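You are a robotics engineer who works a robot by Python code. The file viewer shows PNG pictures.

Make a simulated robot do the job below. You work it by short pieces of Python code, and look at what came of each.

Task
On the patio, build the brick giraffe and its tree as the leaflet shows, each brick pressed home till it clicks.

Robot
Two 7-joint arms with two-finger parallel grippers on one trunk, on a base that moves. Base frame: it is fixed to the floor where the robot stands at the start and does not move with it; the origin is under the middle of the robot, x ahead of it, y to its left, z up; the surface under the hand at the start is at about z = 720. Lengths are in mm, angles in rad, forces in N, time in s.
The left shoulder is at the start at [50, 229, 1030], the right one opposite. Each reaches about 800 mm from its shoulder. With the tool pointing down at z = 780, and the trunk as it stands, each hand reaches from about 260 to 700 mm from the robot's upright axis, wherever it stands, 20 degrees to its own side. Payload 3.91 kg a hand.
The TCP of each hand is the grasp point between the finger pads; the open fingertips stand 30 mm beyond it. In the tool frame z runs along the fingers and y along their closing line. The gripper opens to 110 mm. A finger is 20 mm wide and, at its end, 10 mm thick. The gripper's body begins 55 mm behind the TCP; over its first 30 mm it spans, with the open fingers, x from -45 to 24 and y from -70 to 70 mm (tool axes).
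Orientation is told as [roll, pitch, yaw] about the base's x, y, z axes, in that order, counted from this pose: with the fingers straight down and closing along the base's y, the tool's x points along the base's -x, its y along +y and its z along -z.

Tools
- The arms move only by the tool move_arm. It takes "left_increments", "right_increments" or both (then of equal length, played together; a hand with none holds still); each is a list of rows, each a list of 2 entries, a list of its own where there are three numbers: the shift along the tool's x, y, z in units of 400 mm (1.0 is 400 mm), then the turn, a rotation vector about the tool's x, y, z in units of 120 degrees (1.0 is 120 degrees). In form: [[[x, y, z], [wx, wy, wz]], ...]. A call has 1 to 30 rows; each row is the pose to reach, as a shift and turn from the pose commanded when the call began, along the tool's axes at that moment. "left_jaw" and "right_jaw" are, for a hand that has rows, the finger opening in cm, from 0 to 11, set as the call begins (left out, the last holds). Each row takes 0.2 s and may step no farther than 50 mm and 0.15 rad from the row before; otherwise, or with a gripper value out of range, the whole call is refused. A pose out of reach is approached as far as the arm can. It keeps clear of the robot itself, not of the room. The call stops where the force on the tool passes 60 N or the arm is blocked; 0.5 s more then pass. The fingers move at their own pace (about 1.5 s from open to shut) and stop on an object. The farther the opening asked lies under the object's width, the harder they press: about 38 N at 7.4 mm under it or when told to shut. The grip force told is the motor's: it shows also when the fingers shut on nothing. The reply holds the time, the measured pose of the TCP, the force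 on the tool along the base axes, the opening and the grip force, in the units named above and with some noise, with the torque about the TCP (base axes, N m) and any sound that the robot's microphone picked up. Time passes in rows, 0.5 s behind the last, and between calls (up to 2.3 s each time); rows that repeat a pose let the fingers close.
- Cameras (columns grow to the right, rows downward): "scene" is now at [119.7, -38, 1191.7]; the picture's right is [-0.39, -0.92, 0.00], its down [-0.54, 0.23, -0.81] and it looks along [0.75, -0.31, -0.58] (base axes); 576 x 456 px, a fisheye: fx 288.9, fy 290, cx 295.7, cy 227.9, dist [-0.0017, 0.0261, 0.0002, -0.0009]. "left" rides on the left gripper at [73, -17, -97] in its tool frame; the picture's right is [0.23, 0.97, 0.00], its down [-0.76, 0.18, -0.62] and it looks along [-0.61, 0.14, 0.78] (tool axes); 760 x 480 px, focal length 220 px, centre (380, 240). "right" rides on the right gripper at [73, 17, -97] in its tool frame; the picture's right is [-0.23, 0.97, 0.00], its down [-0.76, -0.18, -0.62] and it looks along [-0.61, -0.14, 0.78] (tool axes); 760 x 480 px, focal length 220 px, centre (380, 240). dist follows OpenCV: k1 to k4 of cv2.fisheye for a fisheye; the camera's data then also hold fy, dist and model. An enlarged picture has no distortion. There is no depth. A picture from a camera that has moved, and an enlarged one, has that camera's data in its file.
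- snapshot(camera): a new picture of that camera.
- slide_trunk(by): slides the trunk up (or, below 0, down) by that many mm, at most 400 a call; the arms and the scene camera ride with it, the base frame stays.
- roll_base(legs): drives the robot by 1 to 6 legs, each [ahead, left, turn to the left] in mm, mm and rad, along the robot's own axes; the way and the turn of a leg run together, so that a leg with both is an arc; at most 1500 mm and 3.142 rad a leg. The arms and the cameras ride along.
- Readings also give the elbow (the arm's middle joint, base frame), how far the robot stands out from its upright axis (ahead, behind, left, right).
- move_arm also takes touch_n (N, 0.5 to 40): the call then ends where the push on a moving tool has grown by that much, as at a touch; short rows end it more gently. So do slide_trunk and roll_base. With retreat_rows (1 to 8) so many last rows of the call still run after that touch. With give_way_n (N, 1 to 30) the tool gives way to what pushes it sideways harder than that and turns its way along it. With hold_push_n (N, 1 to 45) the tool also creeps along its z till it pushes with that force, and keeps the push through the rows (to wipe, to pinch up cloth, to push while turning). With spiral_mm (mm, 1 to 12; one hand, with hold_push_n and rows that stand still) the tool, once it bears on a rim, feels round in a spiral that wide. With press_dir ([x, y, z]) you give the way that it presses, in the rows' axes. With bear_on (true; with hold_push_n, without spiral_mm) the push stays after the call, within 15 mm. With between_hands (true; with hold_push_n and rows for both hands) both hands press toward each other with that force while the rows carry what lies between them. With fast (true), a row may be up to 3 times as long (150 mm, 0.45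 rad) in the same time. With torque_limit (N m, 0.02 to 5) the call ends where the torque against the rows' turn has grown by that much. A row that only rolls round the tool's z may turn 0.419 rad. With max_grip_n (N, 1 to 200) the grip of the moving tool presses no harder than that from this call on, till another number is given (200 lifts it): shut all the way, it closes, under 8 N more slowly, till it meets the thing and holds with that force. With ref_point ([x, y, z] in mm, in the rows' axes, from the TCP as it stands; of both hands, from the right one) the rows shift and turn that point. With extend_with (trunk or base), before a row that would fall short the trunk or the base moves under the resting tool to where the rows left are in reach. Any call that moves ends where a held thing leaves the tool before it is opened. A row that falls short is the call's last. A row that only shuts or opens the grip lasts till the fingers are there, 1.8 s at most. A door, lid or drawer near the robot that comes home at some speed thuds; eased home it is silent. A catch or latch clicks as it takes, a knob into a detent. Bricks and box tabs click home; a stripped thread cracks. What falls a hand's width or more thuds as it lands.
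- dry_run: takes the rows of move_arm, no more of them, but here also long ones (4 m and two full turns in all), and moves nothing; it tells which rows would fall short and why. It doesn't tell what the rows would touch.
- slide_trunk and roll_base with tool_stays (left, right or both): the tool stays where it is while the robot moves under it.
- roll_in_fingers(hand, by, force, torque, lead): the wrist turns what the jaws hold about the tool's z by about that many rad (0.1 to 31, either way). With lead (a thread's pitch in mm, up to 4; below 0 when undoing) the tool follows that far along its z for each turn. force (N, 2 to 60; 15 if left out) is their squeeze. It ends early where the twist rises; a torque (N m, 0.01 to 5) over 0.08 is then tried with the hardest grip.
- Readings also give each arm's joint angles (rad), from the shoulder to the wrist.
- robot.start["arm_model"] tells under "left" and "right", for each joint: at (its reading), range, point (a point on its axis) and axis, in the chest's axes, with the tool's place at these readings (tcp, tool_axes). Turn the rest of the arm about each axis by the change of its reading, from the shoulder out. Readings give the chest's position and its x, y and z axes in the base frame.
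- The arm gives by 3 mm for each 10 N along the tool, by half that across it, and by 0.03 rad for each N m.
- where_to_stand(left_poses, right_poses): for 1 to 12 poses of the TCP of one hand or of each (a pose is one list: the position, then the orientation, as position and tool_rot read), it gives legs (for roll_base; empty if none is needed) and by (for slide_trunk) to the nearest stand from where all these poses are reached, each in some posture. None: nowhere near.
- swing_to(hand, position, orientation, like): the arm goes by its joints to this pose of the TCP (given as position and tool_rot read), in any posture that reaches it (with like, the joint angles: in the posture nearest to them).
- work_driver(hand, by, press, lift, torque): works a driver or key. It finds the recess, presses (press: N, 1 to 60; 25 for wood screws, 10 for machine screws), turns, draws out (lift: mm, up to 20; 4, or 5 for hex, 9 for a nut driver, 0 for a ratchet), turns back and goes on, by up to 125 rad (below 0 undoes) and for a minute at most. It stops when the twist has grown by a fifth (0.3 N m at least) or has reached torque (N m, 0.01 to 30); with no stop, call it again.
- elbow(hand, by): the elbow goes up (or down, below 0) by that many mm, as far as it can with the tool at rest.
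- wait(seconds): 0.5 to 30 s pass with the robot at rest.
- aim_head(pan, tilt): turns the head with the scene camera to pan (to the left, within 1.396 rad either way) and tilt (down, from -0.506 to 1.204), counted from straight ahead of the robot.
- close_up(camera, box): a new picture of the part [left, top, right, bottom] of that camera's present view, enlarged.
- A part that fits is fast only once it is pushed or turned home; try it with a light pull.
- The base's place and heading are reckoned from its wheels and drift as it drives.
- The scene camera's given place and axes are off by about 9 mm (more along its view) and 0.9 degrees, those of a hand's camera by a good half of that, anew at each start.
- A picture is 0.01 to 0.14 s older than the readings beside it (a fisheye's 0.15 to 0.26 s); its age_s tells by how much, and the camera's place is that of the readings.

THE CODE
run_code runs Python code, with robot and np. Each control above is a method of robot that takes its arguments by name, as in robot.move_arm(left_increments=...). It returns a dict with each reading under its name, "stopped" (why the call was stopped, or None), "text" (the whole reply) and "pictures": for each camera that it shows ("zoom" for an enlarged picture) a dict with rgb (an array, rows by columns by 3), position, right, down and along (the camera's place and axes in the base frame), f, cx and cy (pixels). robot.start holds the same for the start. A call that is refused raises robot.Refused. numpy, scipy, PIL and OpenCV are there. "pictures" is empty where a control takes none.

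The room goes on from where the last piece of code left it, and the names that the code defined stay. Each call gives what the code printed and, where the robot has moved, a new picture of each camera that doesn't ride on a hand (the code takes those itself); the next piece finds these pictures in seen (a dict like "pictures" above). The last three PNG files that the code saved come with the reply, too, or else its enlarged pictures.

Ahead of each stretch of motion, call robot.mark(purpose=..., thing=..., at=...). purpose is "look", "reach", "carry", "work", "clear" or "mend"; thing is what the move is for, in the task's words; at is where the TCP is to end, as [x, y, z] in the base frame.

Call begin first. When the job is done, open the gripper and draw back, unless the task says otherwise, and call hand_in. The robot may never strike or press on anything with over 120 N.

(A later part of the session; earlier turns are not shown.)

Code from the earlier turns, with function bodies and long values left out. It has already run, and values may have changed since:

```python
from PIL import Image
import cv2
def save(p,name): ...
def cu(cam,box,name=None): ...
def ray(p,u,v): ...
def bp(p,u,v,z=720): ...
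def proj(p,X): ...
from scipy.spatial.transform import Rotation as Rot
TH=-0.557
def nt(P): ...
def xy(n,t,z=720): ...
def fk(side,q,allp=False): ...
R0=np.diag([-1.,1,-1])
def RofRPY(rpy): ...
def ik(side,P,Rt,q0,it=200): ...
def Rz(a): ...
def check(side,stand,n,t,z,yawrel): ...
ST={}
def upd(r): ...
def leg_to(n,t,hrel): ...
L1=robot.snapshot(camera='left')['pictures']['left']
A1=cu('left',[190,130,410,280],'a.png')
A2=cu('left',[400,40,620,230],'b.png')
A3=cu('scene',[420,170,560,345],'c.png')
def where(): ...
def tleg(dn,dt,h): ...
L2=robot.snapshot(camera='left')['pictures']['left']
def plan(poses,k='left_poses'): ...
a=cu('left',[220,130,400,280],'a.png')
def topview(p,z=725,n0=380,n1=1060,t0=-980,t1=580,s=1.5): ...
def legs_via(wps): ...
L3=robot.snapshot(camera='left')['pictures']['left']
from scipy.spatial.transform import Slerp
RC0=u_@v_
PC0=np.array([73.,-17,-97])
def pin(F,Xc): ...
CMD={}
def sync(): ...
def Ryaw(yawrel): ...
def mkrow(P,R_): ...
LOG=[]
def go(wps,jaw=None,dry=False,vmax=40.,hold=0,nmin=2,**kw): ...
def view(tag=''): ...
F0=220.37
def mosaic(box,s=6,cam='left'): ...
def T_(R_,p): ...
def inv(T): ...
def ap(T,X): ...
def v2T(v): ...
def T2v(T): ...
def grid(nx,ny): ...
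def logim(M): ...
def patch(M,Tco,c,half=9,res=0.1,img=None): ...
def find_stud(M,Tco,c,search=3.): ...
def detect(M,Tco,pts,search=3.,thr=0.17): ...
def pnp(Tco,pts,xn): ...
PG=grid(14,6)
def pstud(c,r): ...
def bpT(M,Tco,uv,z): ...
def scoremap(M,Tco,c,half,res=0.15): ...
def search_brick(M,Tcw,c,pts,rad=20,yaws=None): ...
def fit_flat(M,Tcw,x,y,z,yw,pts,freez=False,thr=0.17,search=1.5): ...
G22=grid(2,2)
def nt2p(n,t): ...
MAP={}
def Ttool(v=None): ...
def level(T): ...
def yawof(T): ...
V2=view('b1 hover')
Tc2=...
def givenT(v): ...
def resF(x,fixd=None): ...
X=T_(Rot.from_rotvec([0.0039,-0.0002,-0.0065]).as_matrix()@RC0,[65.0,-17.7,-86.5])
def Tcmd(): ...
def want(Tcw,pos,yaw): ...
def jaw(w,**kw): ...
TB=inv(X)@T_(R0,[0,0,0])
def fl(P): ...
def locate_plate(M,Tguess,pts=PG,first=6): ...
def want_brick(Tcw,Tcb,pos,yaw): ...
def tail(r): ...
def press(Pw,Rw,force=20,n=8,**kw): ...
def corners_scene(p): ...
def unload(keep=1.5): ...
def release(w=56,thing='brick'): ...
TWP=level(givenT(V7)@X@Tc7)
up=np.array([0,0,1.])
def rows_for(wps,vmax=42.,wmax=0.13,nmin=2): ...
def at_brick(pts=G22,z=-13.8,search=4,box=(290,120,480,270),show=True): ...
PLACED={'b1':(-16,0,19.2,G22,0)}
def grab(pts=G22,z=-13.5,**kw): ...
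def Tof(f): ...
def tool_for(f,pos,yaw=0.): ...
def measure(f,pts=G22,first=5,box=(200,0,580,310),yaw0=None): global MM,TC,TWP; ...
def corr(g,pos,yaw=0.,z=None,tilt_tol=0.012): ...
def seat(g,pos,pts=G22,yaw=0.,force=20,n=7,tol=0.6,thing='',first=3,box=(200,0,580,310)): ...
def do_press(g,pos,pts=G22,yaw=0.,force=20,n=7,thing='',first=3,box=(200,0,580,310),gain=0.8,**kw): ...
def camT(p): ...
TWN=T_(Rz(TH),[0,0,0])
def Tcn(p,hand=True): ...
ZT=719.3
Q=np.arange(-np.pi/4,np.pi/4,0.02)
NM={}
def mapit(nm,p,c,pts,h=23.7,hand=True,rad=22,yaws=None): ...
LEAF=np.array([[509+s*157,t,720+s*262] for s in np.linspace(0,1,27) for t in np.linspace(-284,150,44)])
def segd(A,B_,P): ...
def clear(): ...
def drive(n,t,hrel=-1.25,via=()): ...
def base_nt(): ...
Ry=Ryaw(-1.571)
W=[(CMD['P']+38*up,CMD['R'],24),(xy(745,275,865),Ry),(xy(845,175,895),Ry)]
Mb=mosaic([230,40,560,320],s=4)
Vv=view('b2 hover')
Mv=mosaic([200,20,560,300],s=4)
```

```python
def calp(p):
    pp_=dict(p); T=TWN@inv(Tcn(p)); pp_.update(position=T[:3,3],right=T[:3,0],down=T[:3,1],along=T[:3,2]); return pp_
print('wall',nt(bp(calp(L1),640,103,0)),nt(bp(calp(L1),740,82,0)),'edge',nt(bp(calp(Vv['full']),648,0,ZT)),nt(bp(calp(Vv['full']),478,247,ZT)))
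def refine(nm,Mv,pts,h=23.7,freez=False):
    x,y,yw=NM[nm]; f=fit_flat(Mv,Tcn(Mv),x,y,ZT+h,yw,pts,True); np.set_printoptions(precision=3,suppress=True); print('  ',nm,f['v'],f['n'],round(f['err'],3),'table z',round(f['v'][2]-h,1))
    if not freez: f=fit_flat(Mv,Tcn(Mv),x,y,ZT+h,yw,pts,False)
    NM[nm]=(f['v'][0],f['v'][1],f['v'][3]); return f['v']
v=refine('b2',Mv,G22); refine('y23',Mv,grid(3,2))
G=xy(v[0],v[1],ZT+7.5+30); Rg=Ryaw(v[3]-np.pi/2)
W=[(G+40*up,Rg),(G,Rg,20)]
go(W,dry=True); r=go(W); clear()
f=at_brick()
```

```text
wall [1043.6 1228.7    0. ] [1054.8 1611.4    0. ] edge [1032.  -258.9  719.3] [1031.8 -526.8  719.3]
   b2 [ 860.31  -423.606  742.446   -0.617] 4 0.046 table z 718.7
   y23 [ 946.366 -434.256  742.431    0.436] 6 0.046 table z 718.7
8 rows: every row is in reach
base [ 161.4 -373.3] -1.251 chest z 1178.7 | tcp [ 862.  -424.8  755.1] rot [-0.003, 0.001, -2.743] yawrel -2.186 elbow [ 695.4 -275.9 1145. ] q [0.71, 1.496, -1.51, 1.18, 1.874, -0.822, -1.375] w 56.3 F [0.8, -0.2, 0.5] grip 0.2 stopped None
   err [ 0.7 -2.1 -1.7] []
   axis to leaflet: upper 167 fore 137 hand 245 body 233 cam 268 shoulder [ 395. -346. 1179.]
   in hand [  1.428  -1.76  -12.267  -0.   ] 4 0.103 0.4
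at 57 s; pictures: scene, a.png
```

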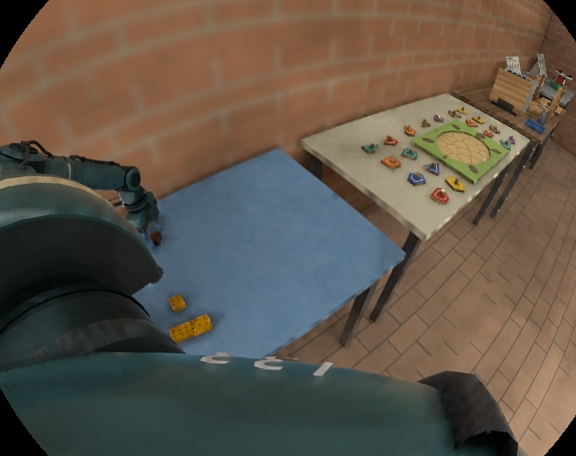

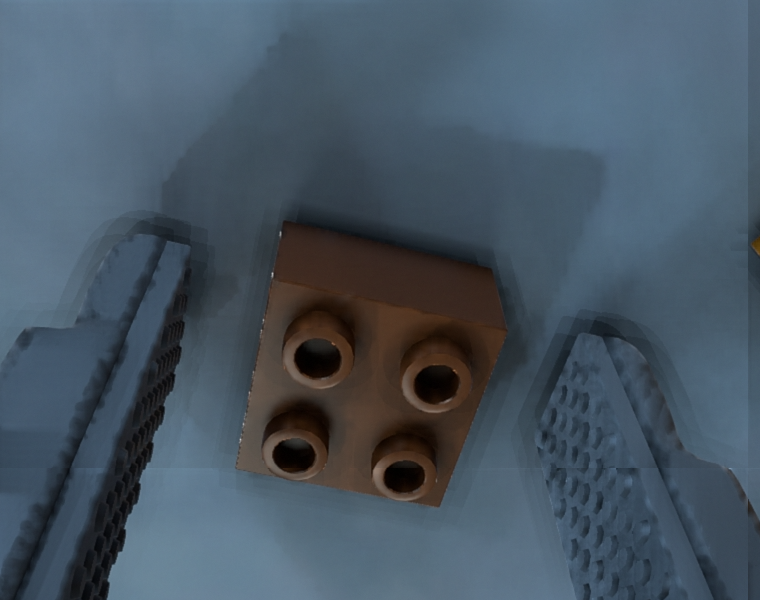

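```python
ZT=718.9
def grab(f0=None,pts=G22,zt=-13.7,xt=0.,**kw):
    row=[[0,0,0],[0,0,0]]
    if f0 is not None:
        d=np.array([f0['v'][0]-xt,f0['v'][1],f0['v'][2]-zt])
        d[np.abs(d)<0.8]=0
        if np.abs(d).max()>0:
            P=CMD['P']+CMD['R']@R0@d; row=mkrow(P,CMD['R']); CMD['P']=P
    r=upd(robot.move_arm(left_increments=[row]*(1 if np.abs(row[0]).max()==0 else 3),left_jaw=0)); LOG.append(r['text']); where(); print('   ',tail(r))
    return at_brick(pts,zt,**kw)
f=grab(f)
assert ST['left_finger_force']>30 and 29<ST['left_gripper_width']<33
pos=np.array([-80,0,19.2]); Pf,Rf=tool_for(f,pos)
robot.mark(purpose='carry',thing='second brown 2x2 brick (rear leg)',at=fl(Pf))
W=[(CMD['P']+35*up,CMD['R'],24),(xy(840,-385,890),Ryaw(-1.571))]
r=go(W); clear()
r=drive(155,200)
Vv=view('back'); save(Vv['full'],'L.png')
```

```text
base [ 161.434 -373.283] -1.251 chest z 1178.7 | tcp [ 860.094 -423.891  758.4  ] rot [0.004, 0.001, -2.747] yawrel -2.19 elbow [ 693.875 -272.003 1147.9  ] q [0.71, 1.511, -1.51, 1.21, 1.861, -0.813, -1.358] w 30.5 F [0.3, 0.1, 1.6] grip 37.8 stopped None
    []
   in hand [  0.084  -0.341 -15.12    0.006] 4 0.183 0.38
base [ 161.4 -373.3] -1.251 chest z 1180.2 | tcp [ 841.  -384.5  890.3] rot [0.007, 0.0, -2.127] yawrel -1.57 elbow [ 662.5 -199.4 1233.6] q [0.838, 1.887, -1.429, 1.578, 1.81, -1.014, -0.684] w 30.5 F [0.0, 0.4, -0.1] grip 38.1 stopped None
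   err [ 1.1 -0.1  0.3] []
   axis to leaflet: upper 248 fore 192 hand 202 body 154 cam 157 shoulder [ 394. -346. 1180.]
base [158.4 200. ] -1.247 chest z 1180.3 | tcp [838.4 185.4 890. ] rot [0.002, 0.002, -2.132] yawrel -1.575 elbow [ 658.4  373.4 1234.1] q [0.838, 1.887, -1.429, 1.576, 1.81, -1.016, -0.686] w 30.5 F [0.2, -1.0, 0.6] grip 37.7 stopped None
   []
   axis to leaflet: upper 304 fore 199 hand 175 body 120 cam 192 shoulder [ 391.  225. 1180.]
at 64 s; pictures: scene, a.png, L.png
```

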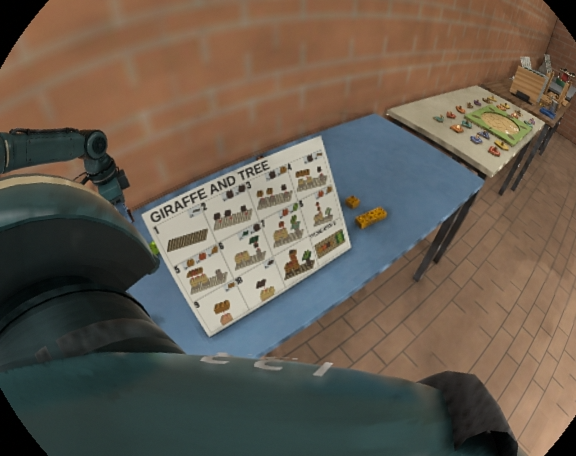

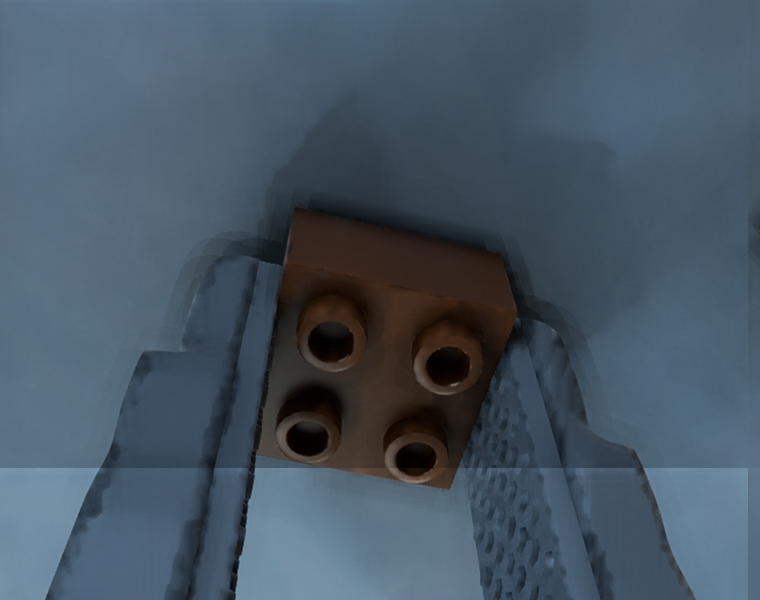

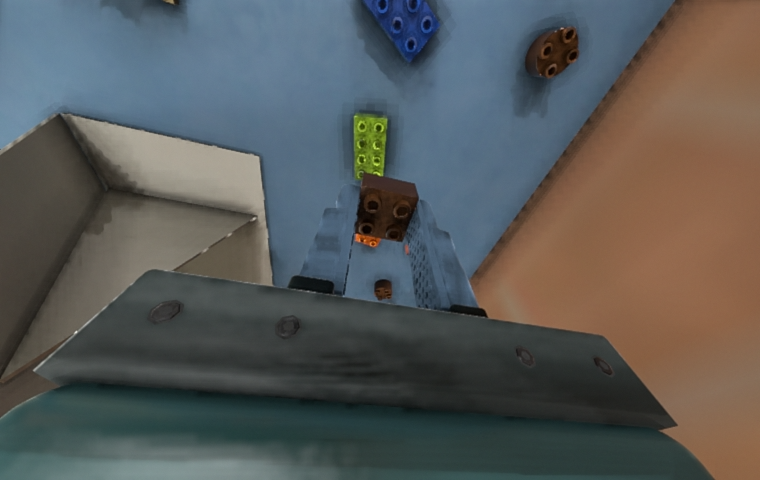

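```python
x,y,yw,sc=search_brick(V2['M'],Tc2,np.r_[nt2p(950,300),12.8],G22,25,Q); MAP['r2']=fit_flat(V2['M'],Tc2,x,y,12.8,yw,G22)['v']; print(MAP['r2'])
Mv=mosaic([340,0,600,190],s=4)
Tg=inv(givenT(Vv)@X)@TWP
for nm,pts,yws in (('r2',G22,None),('blue',grid(4,2),None)):
    m=MAP[nm]; x,y,yw,sc=search_brick(Mv,Tg,[m[0],m[1],12.8],pts,30,m[3]+np.arange(-0.06,0.061,0.01)); print(nm,'shift',x-m[0],y-m[1],yw-m[3],sc)
    if nm=='r2': sh=np.array([x-m[0],y-m[1],0])
x,y,yw,sc=search_brick(Mv,Tg,np.r_[nt2p(821,190),12.8],grid(4,2),25); print('lime',x-sh[0],y-sh[1],yw,sc); MAP['lime']=np.array([x-sh[0],y-sh[1],12.8,yw])
TWP=TWP@T_(np.eye(3),sh)
def overlay(M,Tc,extra=()):
    im=M['rgb'].copy()
    for p in pin(M,ap(Tc,PG)): cv2.circle(im,(int(p[0]),int(p[1])),4,(255,0,0),-1)
    for k,(x,y,z,pts,yw) in PLACED.items():
        for p in pin(M,ap(Tc@T_(Rz(yw),[x,y,z]),pts)): cv2.circle(im,(int(p[0]),int(p[1])),5,(0,255,255),-1)
    Image.fromarray(im).resize((im.shape[1]*5//8,im.shape[0]*5//8)).save('a.png')
Pf,Rf=tool_for(f,pos)
W=[(xy(760,310,860),Rf),(Pf+xy(15,-12,55),Rf),(Pf+14*up,Rf,20)]
go(W,dry=True); r=go(W); clear()
g=measure(f); overlay(MM,TC)
```

```text
[ 70.  355.3  12.8  -0.7]
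r2 shift 0.5999999999999943 3.6000000000000227 0.0 0.40858805
blue shift 0.15000000000000568 3.75 0.0 0.21965742
lime 181.65 220.39999999999998 0.169203673205105 0.35342023
12 rows: every row is in reach
base [158.4 200.6] -1.247 chest z 1180.7 | tcp [606.3 440.4 775.6] rot [0.002, 0.0, -2.132] yawrel -1.575 elbow [ 560.9  472.7 1260. ] q [1.07, 2.302, -2.555, 1.97, 1.216, -0.201, -0.569] w 30.5 F [0.1, 0.0, 0.5] grip 37.8 stopped None
   err [ 1.  -1.2 -2.8] []
   axis to leaflet: upper 345 fore 292 hand 289 body 290 cam 371 shoulder [ 392.  225. 1181.]
   plate [606.371 363.048 730.807] -1.574 21 0.047
   in hand [  0.063  -0.347 -15.296  -0.002] 4 0.241 | on plate [-77.221  -2.303  30.347   0.003   0.002  -0.005]
at 66 s; pictures: scene, a.png
```

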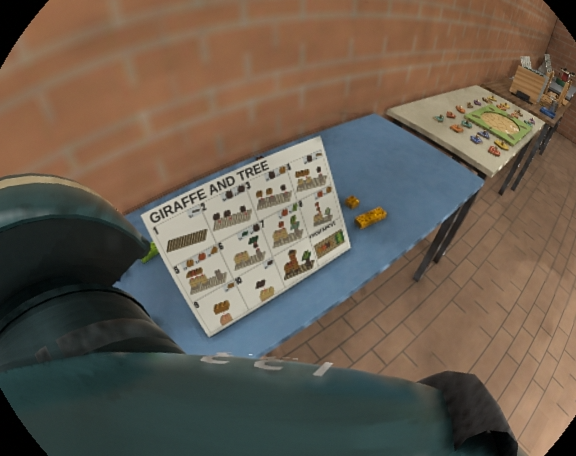

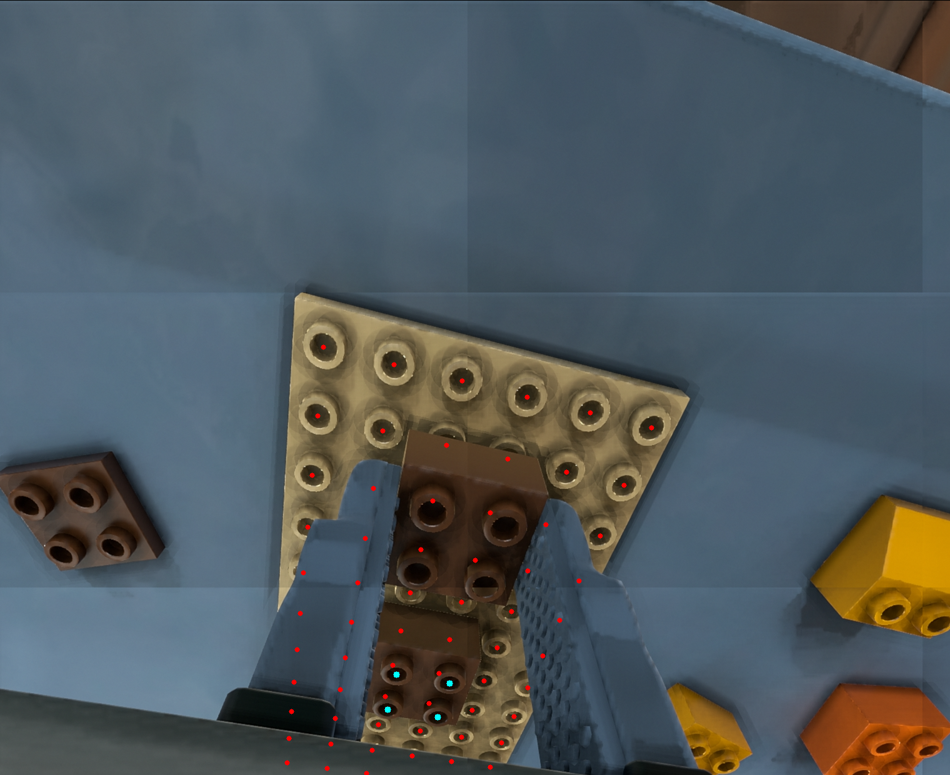

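```python
def held6(f,pts=G22,box=(322,160,446,240)):
    Mh=mosaic(box); T=Tof(f) if 'T' not in f else f['T']
    for it in range(2):
        idx,xn,scs=detect(Mh,T,pts,1.5,0.2); T,e=pnp(T,pts[idx],xn)
    np.set_printoptions(precision=4,suppress=True); print('   6dof',T2v(inv(TB)@T),len(idx),np.abs(e).max().round(3)); return T,Mh
T6,Mh=held6(g)
im=Mh['rgb'].copy()
def drawbox(im,M,T,sx,sy,h=19.2,col=(0,255,0)):
    c=np.array([[a*sx,b*sy,z] for z in(-4.5,-4.5-h) for a,b in((-1,-1),(-1,1),(1,1),(1,-1))]); p=pin(M,ap(T,c))-0.5
    for i,j in[(0,1),(1,2),(2,3),(3,0),(4,5),(0,4),(1,5)]: cv2.line(im,tuple(int(round(x)) for x in p[i]),tuple(int(round(x)) for x in p[j]),col,1)
drawbox(im,Mh,T6,15.9,15.9); drawbox(im,Mh,Tof(g),15.9,15.9,col=(255,0,0)); Image.fromarray(im).resize((1116,720)).save('a.png')
```

```text
6dof [  0.1006  -0.2904 -15.439   -0.01    -0.0075   0.0019] 4 0.03
at 66 s; pictures: a.png
```

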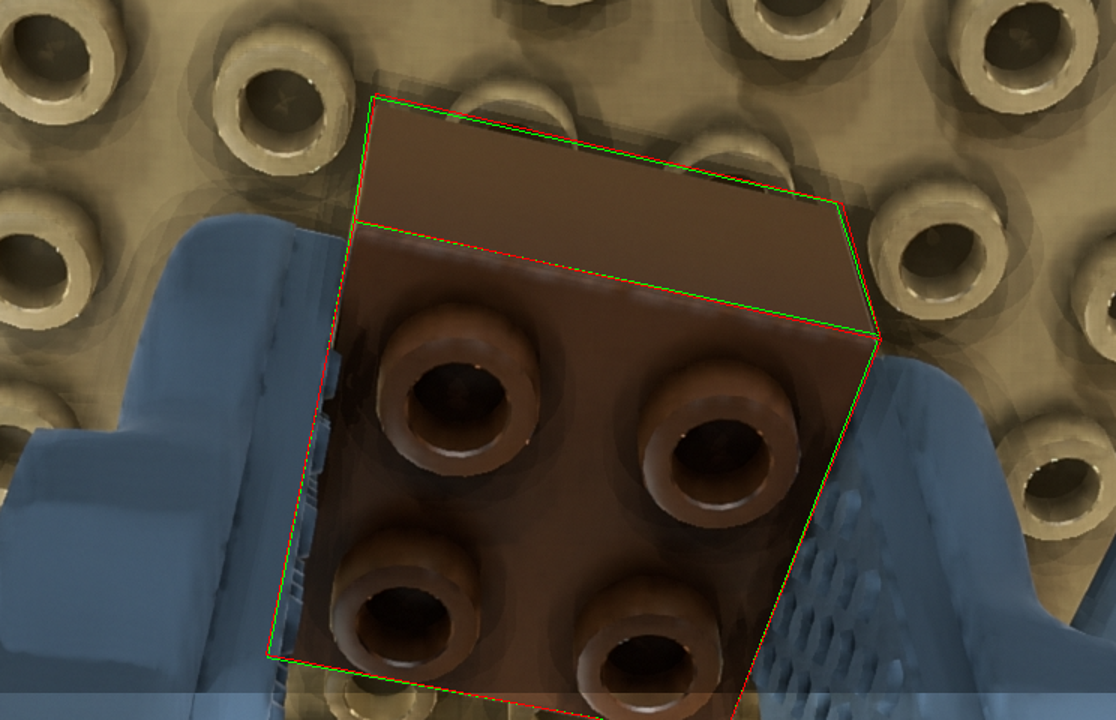

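```python
def hand_tile(f,pts):
    uv=pin(dict(f=F0,cx=380,cy=240),ap(Tof(f),np.vstack([pts+[a,b,0] for a in(-6,6) for b in(-6,6)])))
    l,t=uv.min(0)-2; r_,b=uv.max(0)+2
    for s in (6,5,4,3,2):
        if r_-l<=760//s-3 and b-t<=480//s-3: break
    cx,cy=(l+r_)/2,(t+b)/2; w,h=760//s-3,480//s-3
    return mosaic([cx-w/2,cy-h/2,cx+w/2,cy+h/2],s=s)
def measure(f,pts=G22,first=5,box=(200,0,580,310),yaw0=None):
    global TWP,TC,MM
    Vv=view('m'); MM=mosaic(box,s=4)
    ref=np.vstack([PG]+[ap(T_(Rz(yw),[x,y,z]),p) for (x,y,z,p,yw) in PLACED.values()])
    TC,n_,e_=locate_plate(MM,inv(givenT(Vv)@X)@TWP,pts=ref,first=first)
    TWP=level(givenT(Vv)@X@TC)
    g=None
    if f is not None:
        g=fit_flat(hand_tile(f,pts),TB,*f['v'],pts,True,search=2.5)
        Tb=inv(TC)@Tof(g); g['Tb']=Tb
    np.set_printoptions(precision=3,suppress=True)
    print('   plate',nt(TWP[:3,3]),round(yawof(TWP)-TH,4),n_,round(e_,3))
    if g: print('   in hand',g['v'],g['n'],round(g['err'],3),'| on plate',T2v(Tb))
    overlay(MM,TC)
    return g
BIAS=np.array([-0.1,-0.07,0.2])
def seat(g,pos,pts=G22,yaw=0.,tol=0.8,lim=1.4,first=3,box=(200,0,580,310),**kw):
    for it in range(2):
        P,R_,d,rv=corr(g,pos,yaw)
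        gap=g['Tb'][2,3]-BIAS[2]-pos[2]-4.5
        ext=np.linalg.norm(pts,axis=1).max()
        e=np.hypot(*d[:2])+abs(rv[2])*ext*0.5
        print('   off',d[:2],'yaw',round(rv[2],4),'gap',round(gap,1))
        if (e<tol and gap<9) or it==1: break
        P,R_,d,rv=corr(g,pos,yaw,z=pos[2]+4.5+min(gap,3))
        go([(P,R_)],nmin=2); g=measure(g,pts,first=first,box=box)
    if e>lim: print('NOT ALIGNED'); return g,False
    return do_press(g,pos,pts,yaw,first=first,box=box,**kw)
g=measure(g)
g,ok=seat(g,pos,thing='second brown 2x2 brick (rear leg)')
```

```text
plate [606.368 363.044 730.793] -1.574 25 0.049
   in hand [ -0.073  -0.359 -15.121   0.004] 4 0.062 | on plate [-77.36   -2.296  30.541   0.003   0.002   0.001]
   off [-2.74   2.226] yaw -0.0015 gap 6.6
base [158.4 200.6] -1.247 chest z 1180.4 | tcp [607.6 443.1 773.8] rot [0.002, 0.002, -2.132] yawrel -1.575 elbow [ 548.2  484.5 1256.7] q [1.129, 2.349, -2.559, 1.953, 1.292, -0.253, -0.689] w 30.5 F [0.6, -0.4, -0.1] grip 38.0 stopped None
   err [ 0.3 -0.8 -0.9] []
   plate [607.214 362.438 730.047] -1.5739 27 0.049
   in hand [ -0.061  -0.36  -15.138   0.004] 4 0.05 | on plate [-81.36   -1.12   27.72    0.003   0.004   0.002]
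   off [1.26 1.05] yaw -0.0017 gap 3.8
NOT ALIGNED
at 67 s; pictures: scene, a.png
```

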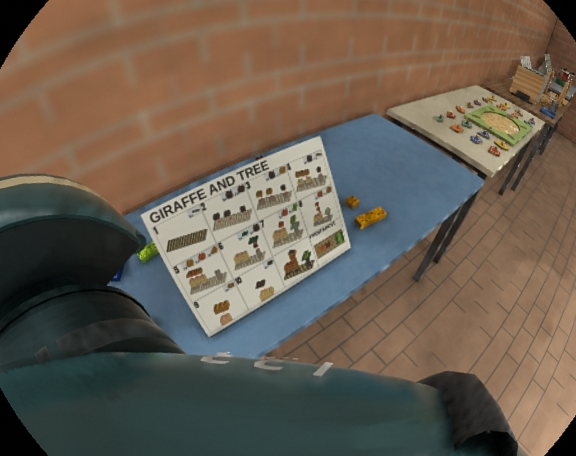

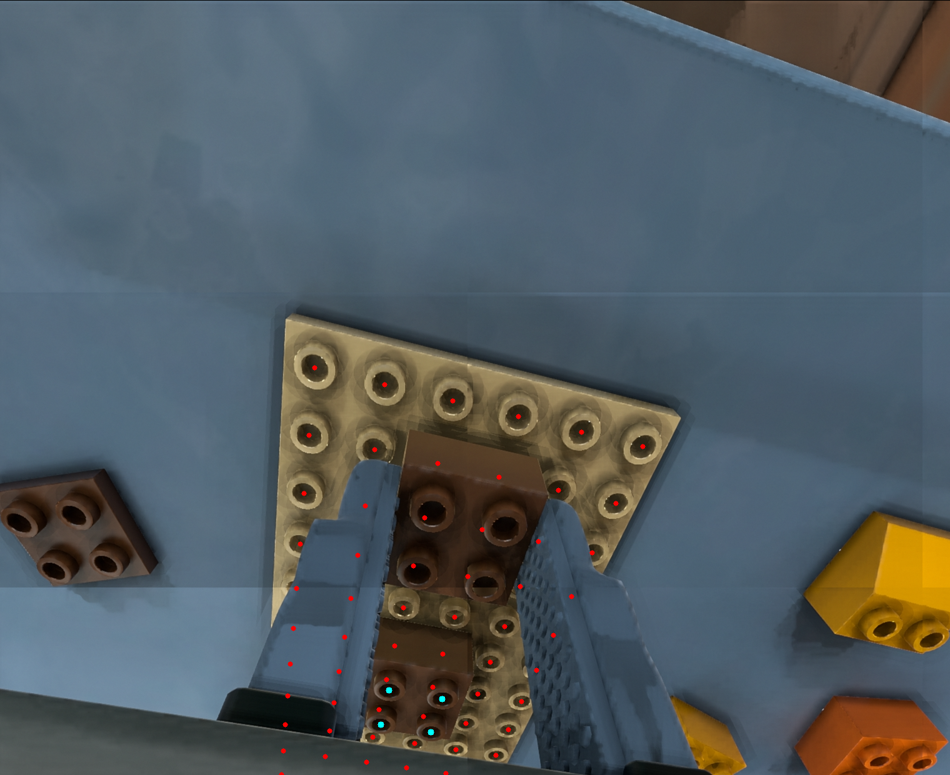

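```python
g,ok=do_press(g,pos,thing='second brown 2x2 brick (rear leg)',gain=0.7)
```

```text
base [158.42  200.563] -1.247 chest z 1179.7 | tcp [607.695 442.193 765.3  ] rot [0.004, 0.002, -2.132] yawrel -1.575 elbow [ 520.217  504.342 1236.8  ] q [1.258, 2.438, -2.56, 1.929, 1.292, -0.377, -0.778] w 30.5 F [2.3, -0.1, 20.8] grip 37.9 stopped None
    1.6 s ['heard: click'] torque [0.06, 0.08, -0.02]
   plate [607.719 361.581 730.872] -1.5721 20 0.044
   in hand [ -0.11   -0.367 -15.044   0.006] 4 0.053 | on plate [-80.188  -0.145  19.531   0.005   0.005   0.003]
   SEATED [-0.088 -0.075  0.131]
at 69 s; pictures: scene, a.png
```

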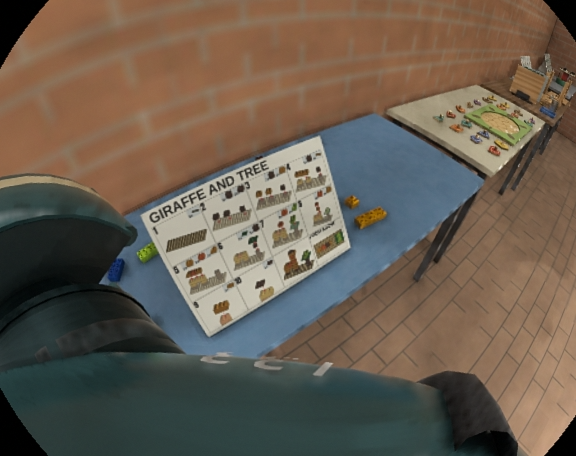

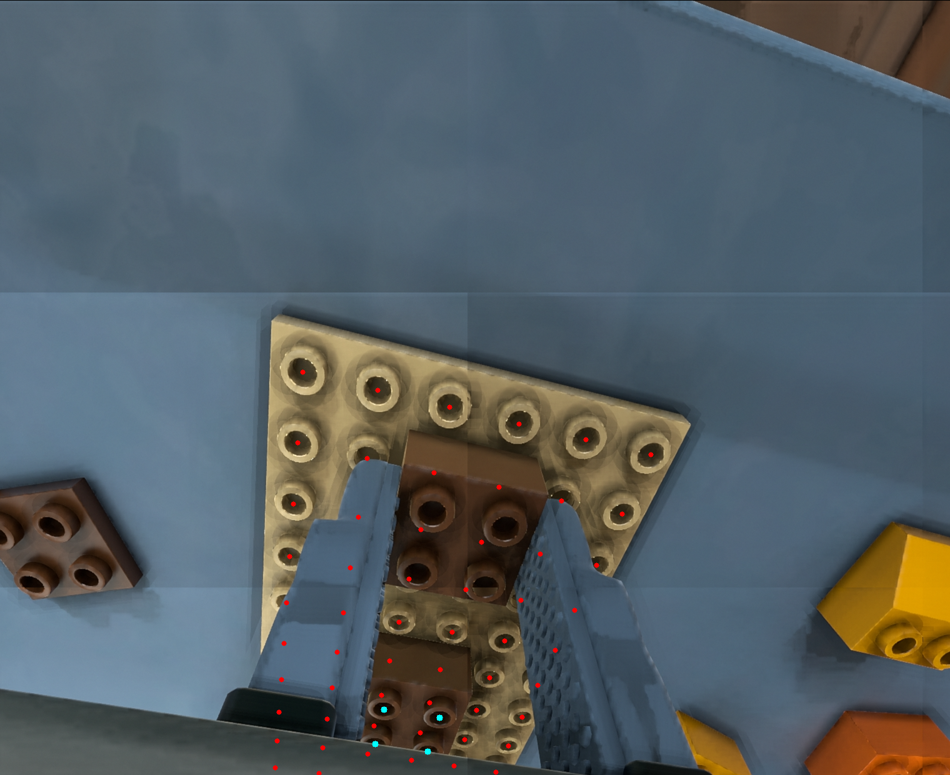

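```python
PLACED['b2']=(-80,0,19.2,G22,0)
def Rmid(a,b,u=0.5): return Slerp([0,1],Rot.from_matrix(np.array([a,b])))(u).as_matrix()
def transfer(G,Rg,zclear,rise=32,drop=32,end=0.):
    """up, over (TCP at zclear or higher), down"""
    P0=CMD['P']; z0=max(P0[2]+rise,zclear-8); z1=max(G[2]+end+drop,zclear-8)
    D=G-P0; D[2]=0; Lh=np.linalg.norm(D)
    A=np.r_[P0[:2],z0]; Bq=np.r_[G[:2],z1]; Mid=(A+Bq)/2; Mid[2]=max(z0,z1)+min(18,Lh*0.08)
    return [(A,CMD['R'],26),(Mid,Rmid(CMD['R'],Rg)),(Bq,Rg),(G+end*up,Rg,22)]
def zp(z): return TWP[2,3]+z
def reach_mapped(nm,thing,tip=6.5,zclear=65,k=0,pts=G22,off=(0,0),jw=None,h=23.7):
    v=MAP[nm]; yw=v[3]+k*np.pi/2
    G=ap(TWP,np.r_[v[:2]+(Rz(yw)@np.r_[off,0])[:2],-10.9+tip+30])[0]; Rg=RofRPY([0,0,yawof(TWP)+yw])
    robot.mark(purpose='reach',thing=thing,at=fl(G))
    W=transfer(G,Rg,zp(zclear)); 
    t=robot.dry_run(left_increments=rows_for(W)[0])['text']
    if t!='every row is in reach': print(t); return None
    go(W,jaw=jw); clear()
    return at_brick(pts,h-tip-30)
def carry(f,pos,thing,zclear,yaw=0.,pts=G22,hover=12,via=None):
    Pf,Rf=tool_for(f,pos,yaw)
    robot.mark(purpose='carry',thing=thing,at=fl(Pf))
    W=transfer(Pf,Rf,zp(zclear),end=hover,drop=25) if via is None else via+[(Pf+(hover+30)*up,Rf),(Pf+hover*up,Rf,22)]
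    t=robot.dry_run(left_increments=rows_for(W)[0])['text']
    if t!='every row is in reach': print(t); return None
    go(W); clear()
    return measure(f,pts)
def held_ok(w=31): assert ST['left_finger_force']>30 and w-3<ST['left_gripper_width']<w+2
def do_press(g,pos,pts=G22,yaw=0.,force=20,n=7,thing='',first=3,box=(200,0,580,310),gain=0.7,**kw):
    P,R_,d,rv=corr(g,pos,yaw); gap=g['Tb'][2,3]-BIAS[2]-pos[2]-4.5
    P=CMD['P']+(P-CMD['P'])*gain
    robot.mark(purpose='work',thing=thing,at=fl(CMD['P']-(gap+4.5)*up))
    r=press(P,R_,force,n,**kw); CMD['R']=R_
    g=measure(g,pts,first=first,box=box)
    ok=('click' in r['text']) and abs(g['Tb'][2,3]-BIAS[2]-pos[2])<0.8
    print('   SEATED' if ok else '   NOT SEATED',g['Tb'][:3,3]-BIAS-pos)
    return g,ok
def seat(g,pos,pts=G22,yaw=0.,tol=1.3,lim=2.0,first=3,box=(200,0,580,310),**kw):
    for it in range(2):
        P,R_,d,rv=corr(g,pos,yaw)
        gap=g['Tb'][2,3]-BIAS[2]-pos[2]-4.5
        ext=np.linalg.norm(pts,axis=1).max()
        e=np.hypot(*d[:2])+abs(rv[2])*ext*0.3
        print('   off',d[:2],'yaw',round(rv[2],4),'gap',round(gap,1))
        if (e<tol and gap<10) or it==1: break
        P,R_,d,rv=corr(g,pos,yaw,z=pos[2]+4.5+min(gap,3))
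        P=P-TWP[:3,:3]@np.r_[d[:2],0]*min(0.25,0.4/np.hypot(*d[:2]))
        go([(P,R_)],nmin=2); g=measure(g,pts,first=first,box=box)
    if e>lim: print('NOT ALIGNED'); return g,False
    return do_press(g,pos,pts,yaw,first=first,box=box,**kw)
release(52,'second brown 2x2 brick (rear leg)')
f=reach_mapped('y_a','yellow 2x2 brick')
```

```text
unloaded F [-1.0, 0.0, 0.0] []
base [158.42  200.563] -1.247 chest z 1178.5 | tcp [607.832 442.161 765.4  ] rot [0.004, 0.002, -2.132] yawrel -1.575 elbow [ 506.511  510.65  1231.7  ] q [1.283, 2.48, -2.543, 1.937, 1.29, -0.422, -0.812] w 52.5 F [0.5, 0.1, -0.1] grip 0.1 stopped None
    []
base [158.4 200.6] -1.247 chest z 1181.0 | tcp [718.4 354.2 756. ] rot [-0.002, -0.002, -2.494] yawrel -1.937 elbow [ 631.8  420.5 1225. ] q [1.066, 2.005, -2.311, 1.744, 1.709, -0.363, -1.14] w 52.5 F [-0.3, 0.1, 0.1] grip 0.0 stopped None
   err [ 1.3 -1.5 -0.5] []
   axis to leaflet: upper 320 fore 214 hand 215 body 238 cam 310 shoulder [ 391.  226. 1181.]
   in hand [  0.859  -3.119 -12.177   0.001] 4 0.047 0.41
at 72 s; pictures: scene, a.png
```

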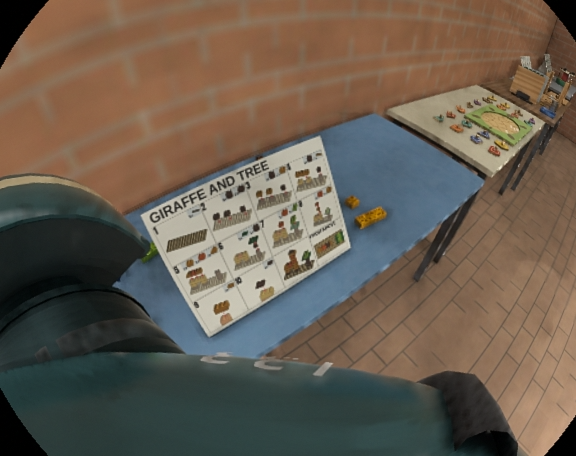

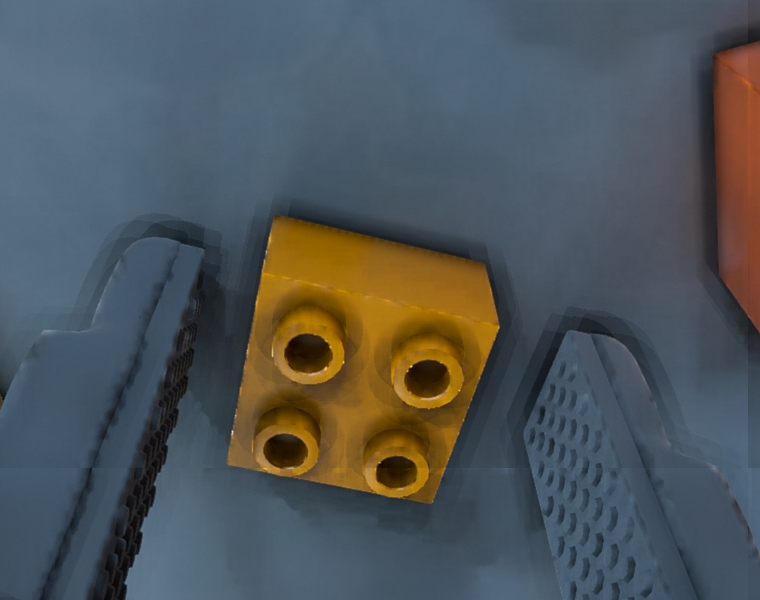

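```python
f=grab(None,zt=f['v'][2]); held_ok()
pos=np.array([-16,0,38.4])
g=carry(f,pos,'yellow 2x2 brick (front leg)',zclear=75)
g,ok=seat(g,pos,thing='yellow 2x2 brick (front leg)')
```

```text
base [158.42  200.563] -1.247 chest z 1181.0 | tcp [717.996 354.556 756.2  ] rot [-0.002, -0.002, -2.494] yawrel -1.937 elbow [ 631.828  420.466 1225.   ] q [1.066, 2.005, -2.311, 1.744, 1.707, -0.361, -1.14] w 30.1 F [0.1, -0.3, 0.5] grip 37.3 stopped None
    []
   in hand [  0.939  -0.326 -12.35    0.004] 4 0.063 0.41
base [158.4 200.6] -1.247 chest z 1180.7 | tcp [605.6 378.9 792.9] rot [-0.007, -0.003, -2.135] yawrel -1.578 elbow [ 559.1  469.4 1266.7] q [1.052, 2.309, -2.395, 2.131, 1.054, -0.38, -0.326] w 30.1 F [0.0, -0.2, -0.6] grip 37.4 stopped None
   err [-1.9  1.6 -0.7] []
   axis to leaflet: upper 346 fore 235 hand 229 body 229 cam 310 shoulder [ 391.  226. 1181.]
   plate [607.597 363.224 729.383] -1.5735 50 0.045
   in hand [  1.004  -0.314 -12.575  -0.002] 4 0.067 | on plate [-15.437  -0.243  50.722  -0.005  -0.     -0.006]
   off [-0.663  0.173] yaw 0.006 gap 7.6
base [158.42  200.563] -1.247 chest z 1181.0 | tcp [607.722 379.536 785.3  ] rot [-0.005, -0.003, -2.135] yawrel -1.578 elbow [ 566.861  473.899 1257.   ] q [1.086, 2.29, -2.428, 2.105, 1.035, -0.375, -0.309] w 30.1 F [5.3, -0.1, 20.6] grip 38.0 stopped None
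    1.6 s [] torque [0.01, 0.17, 0.01]
   plate [606.87  362.847 731.605] -1.5754 47 0.048
   in hand [  0.981  -0.306 -12.527  -0.002] 4 0.07 | on plate [-16.255   0.952  42.493  -0.004  -0.     -0.005]
   NOT SEATED [-0.155  1.022  3.893]
at 76 s; pictures: scene, a.png
```

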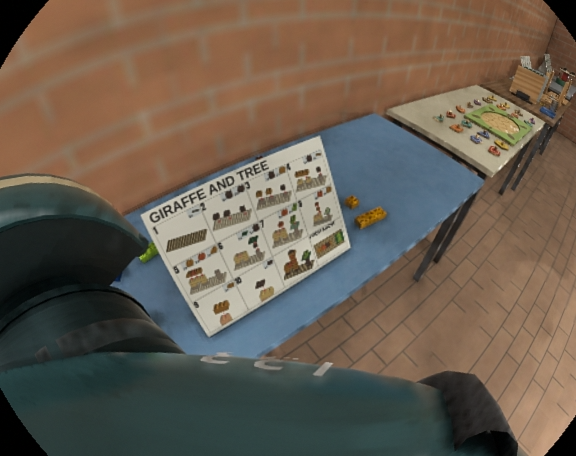

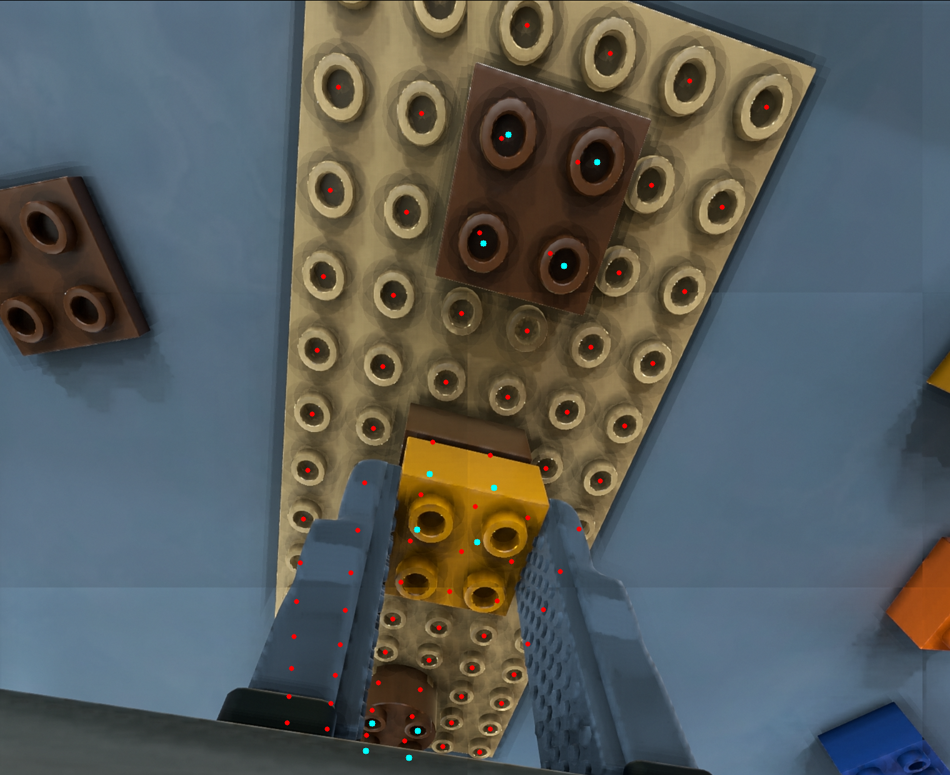

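```python
def feel(g,pos,pts=G22,yaw=0.,force=20,sp=2,thing='',box=(200,0,580,310)):
    robot.mark(purpose='work',thing=thing,at=fl(np.array(ST['left_position'])-4*up)); t0=ST['time_s']
    r=upd(robot.move_arm(left_increments=[[[0,0,0],[0,0,0]]]*4,hold_push_n=force,spiral_mm=sp)); LOG.append(r['text']); where(); print('   ',round(ST['time_s']-t0,1),'s',tail(r))
    g=measure(g,pts,first=4,box=box)
    ok=('click' in ' '.join(tail(r))) and abs(g['Tb'][2,3]-BIAS[2]-pos[2])<0.8
    print('   SEATED' if ok else '   NOT SEATED',g['Tb'][:3,3]-BIAS-pos); return g,ok
g,ok=feel(g,pos,thing='yellow 2x2 brick (front leg)')
```

```text
base [158.505 200.616] -1.247 chest z 1179.4 | tcp [608.94 379.47 784.2 ] rot [0.001, -0.004, -2.135] yawrel -1.578 elbow [ 575.385  461.536 1262.4  ] q [1.028, 2.25, -2.416, 2.107, 0.972, -0.328, -0.211] w 30.1 F [1.6, 1.2, 6.2] grip 37.8 stopped None
    16.6 s []
   plate [606.24  359.497 730.292] -1.5675 46 0.042
   in hand [  0.954  -0.318 -12.475  -0.001] 4 0.076 | on plate [-18.712   3.35   42.592  -0.001  -0.001  -0.012]
   NOT SEATED [-2.612  3.42   3.992]
at 93 s; pictures: scene, a.png
```

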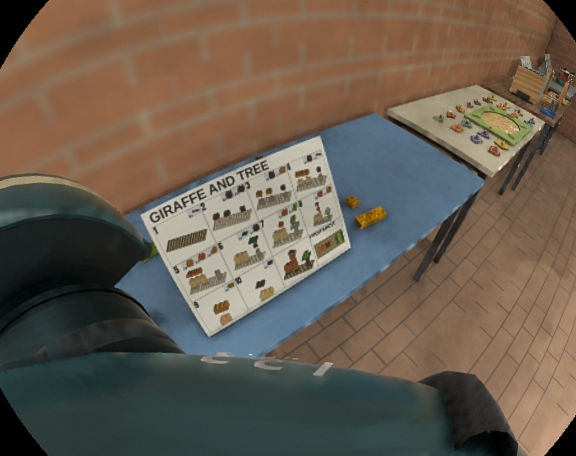

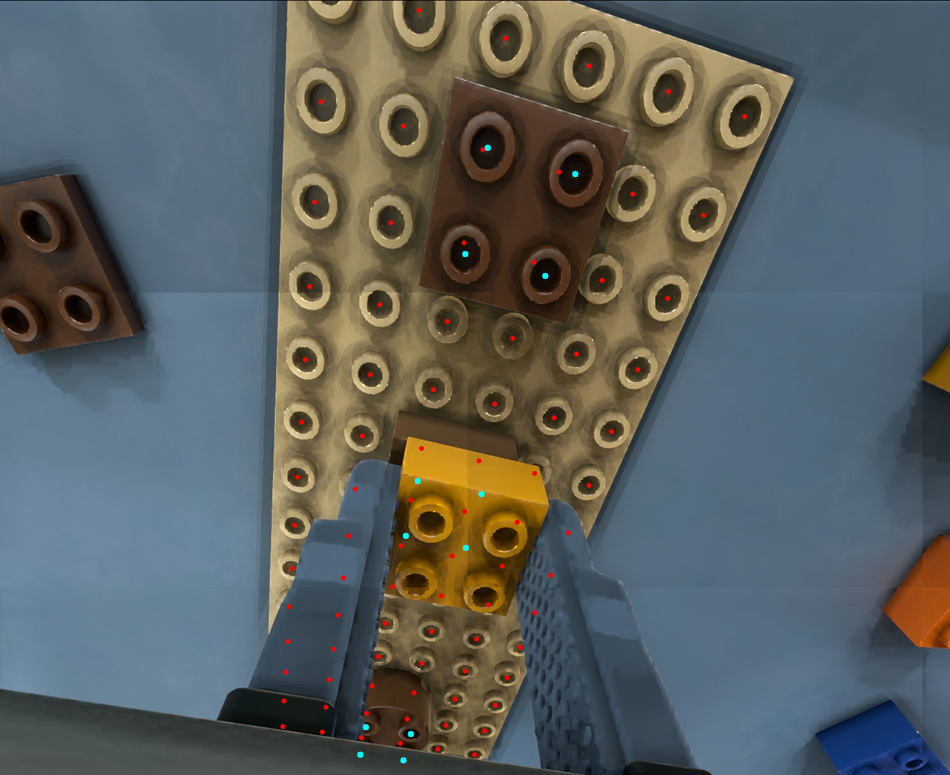

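```python
print('\n'.join(l for l in LOG[-1].split('\n') if not l.startswith(('right','chest','left_j','left_e'))))
robot.mark(purpose='mend',thing='yellow 2x2 brick (front leg)',at=fl(np.array(ST['left_position'])+2*up))
F=np.array(ST['left_force']); R_keep=CMD['R']; sync(); CMD['R']=R_keep
CMD['P']=CMD['P']-F*np.array([0.15,0.15,0.3])
P0=np.array(ST['left_position'])
d=TWP[:3,:3]@np.r_[(pos+BIAS-g['Tb'][:3,3])[:2],0]
Rn=Rz(0.010)@CMD['R']
rows=[mkrow(P0+2.5*up,CMD['R']),mkrow(P0+2.5*up+d*0.5,Rn),mkrow(P0+2.2*up+d,Rn),mkrow(P0+2.2*up+d,Rn)]
r=upd(robot.move_arm(left_increments=rows)); CMD['P']=P0+2.2*up+d; CMD['R']=Rn; where()
g=measure(g); print(g['Tb'][:3,3]-BIAS-pos)
```

```text
time_s: 92.8
left_position: [717.5, 0.2, 784.2]
left_tool_rot: [0.001, -0.004, -2.135]
left_force: [1.6, 1.2, 6.2]
left_mean force: [0.19, 0.04, 8.06]
left_torque: [-0.01, 0.01, -0.02]
left_gripper_width: 30.1
left_finger_force: 37.8
left joints allow a turn about the tool's z of: [5.236, -3.665]
the left tool went since the first touch: [0.8, -0.7, 0.1]
trunk travel left (down, up): [-400.0, 103.0]
robot x, y, heading: [240.6, 86.5, -1.804]
stands out: [358.0, 295.0, 547.0, 588.0]
head pan, tilt: [0.6, 0.848]
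stops so far: 3
base [158.42  200.563] -1.247 chest z 1179.4 | tcp [605.989 376.454 788.6  ] rot [-0.003, -0.002, -2.122] yawrel -1.565 elbow [ 573.64   464.337 1259.9  ] q [1.031, 2.264, -2.407, 2.128, 0.965, -0.347, -0.195] w 30.1 F [-0.3, 0.3, 0.8] grip 38.1 stopped None
   plate [604.108 359.824 729.727] -1.5673 47 0.039
   in hand [  0.996  -0.297 -12.538  -0.001] 4 0.069 | on plate [-15.396   0.368  45.391  -0.003  -0.001   0.002]
[0.704 0.438 6.791]
at 94 s; pictures: scene, a.png
```

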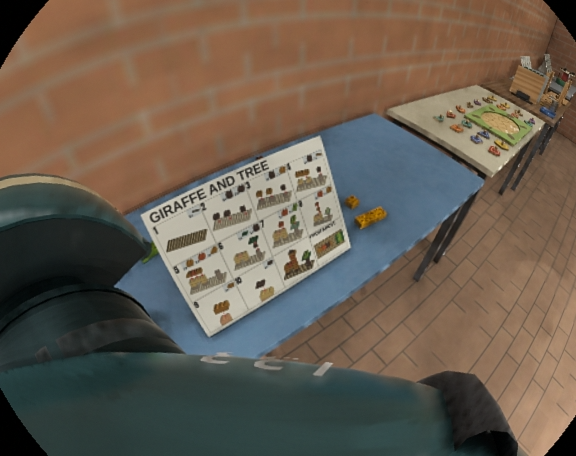

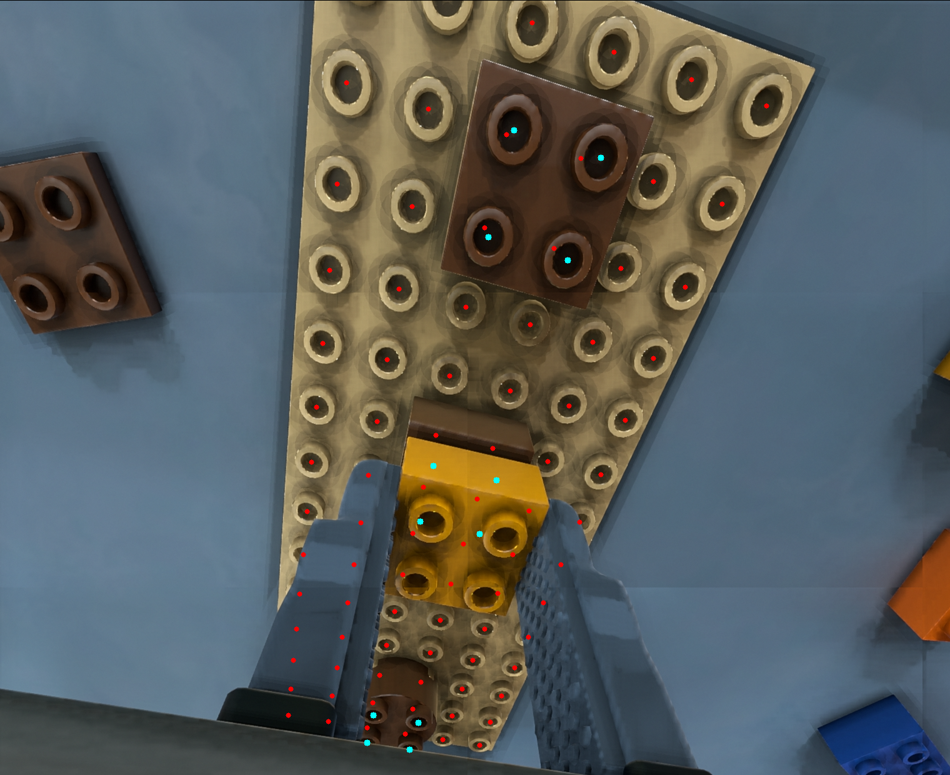

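```python
def off(g,pos): return g['Tb'][:3,3]-BIAS-pos
def step_to(g,pos,h,pts=G22,yaw=0.,gain=0.8,first=3,box=(200,0,580,310)):
    P,R_,d,rv=corr(g,pos,yaw,z=pos[2]+h)
    P=P-TWP[:3,:3]@np.r_[d[:2],0]*min(1-gain,0.4/max(np.hypot(*d[:2]),1e-3))
    Pl=P.copy(); Pl[2]=CMD['P'][2]+(P[2]-CMD['P'][2])*0.35
    r=upd(robot.move_arm(left_increments=[mkrow(Pl,R_),mkrow(P,R_)])); LOG.append(r['text']); CMD['P']=P; CMD['R']=R_
    print('   cmd',d,'F',ST['left_force'],'elbow',nt(ST['left_elbow']).round(),tail(r))
    g=measure(g,pts,first=first,box=box); g['heard']=tail(r); print('   now off',off(g,pos)); return g
g=step_to(g,pos,2.8)
```

```text
cmd [-0.704 -0.438 -3.991] F [-0.2, -0.9, 0.3] elbow [ 572.  466. 1260.] []
   plate [606.54  358.694 731.096] -1.5651 46 0.049
   in hand [  0.993  -0.304 -12.531  -0.001] 4 0.065 | on plate [-15.891  -0.039  41.55   -0.001  -0.002  -0.   ]
   now off [0.209 0.031 2.95 ]
at 94 s; pictures: scene, a.png
```

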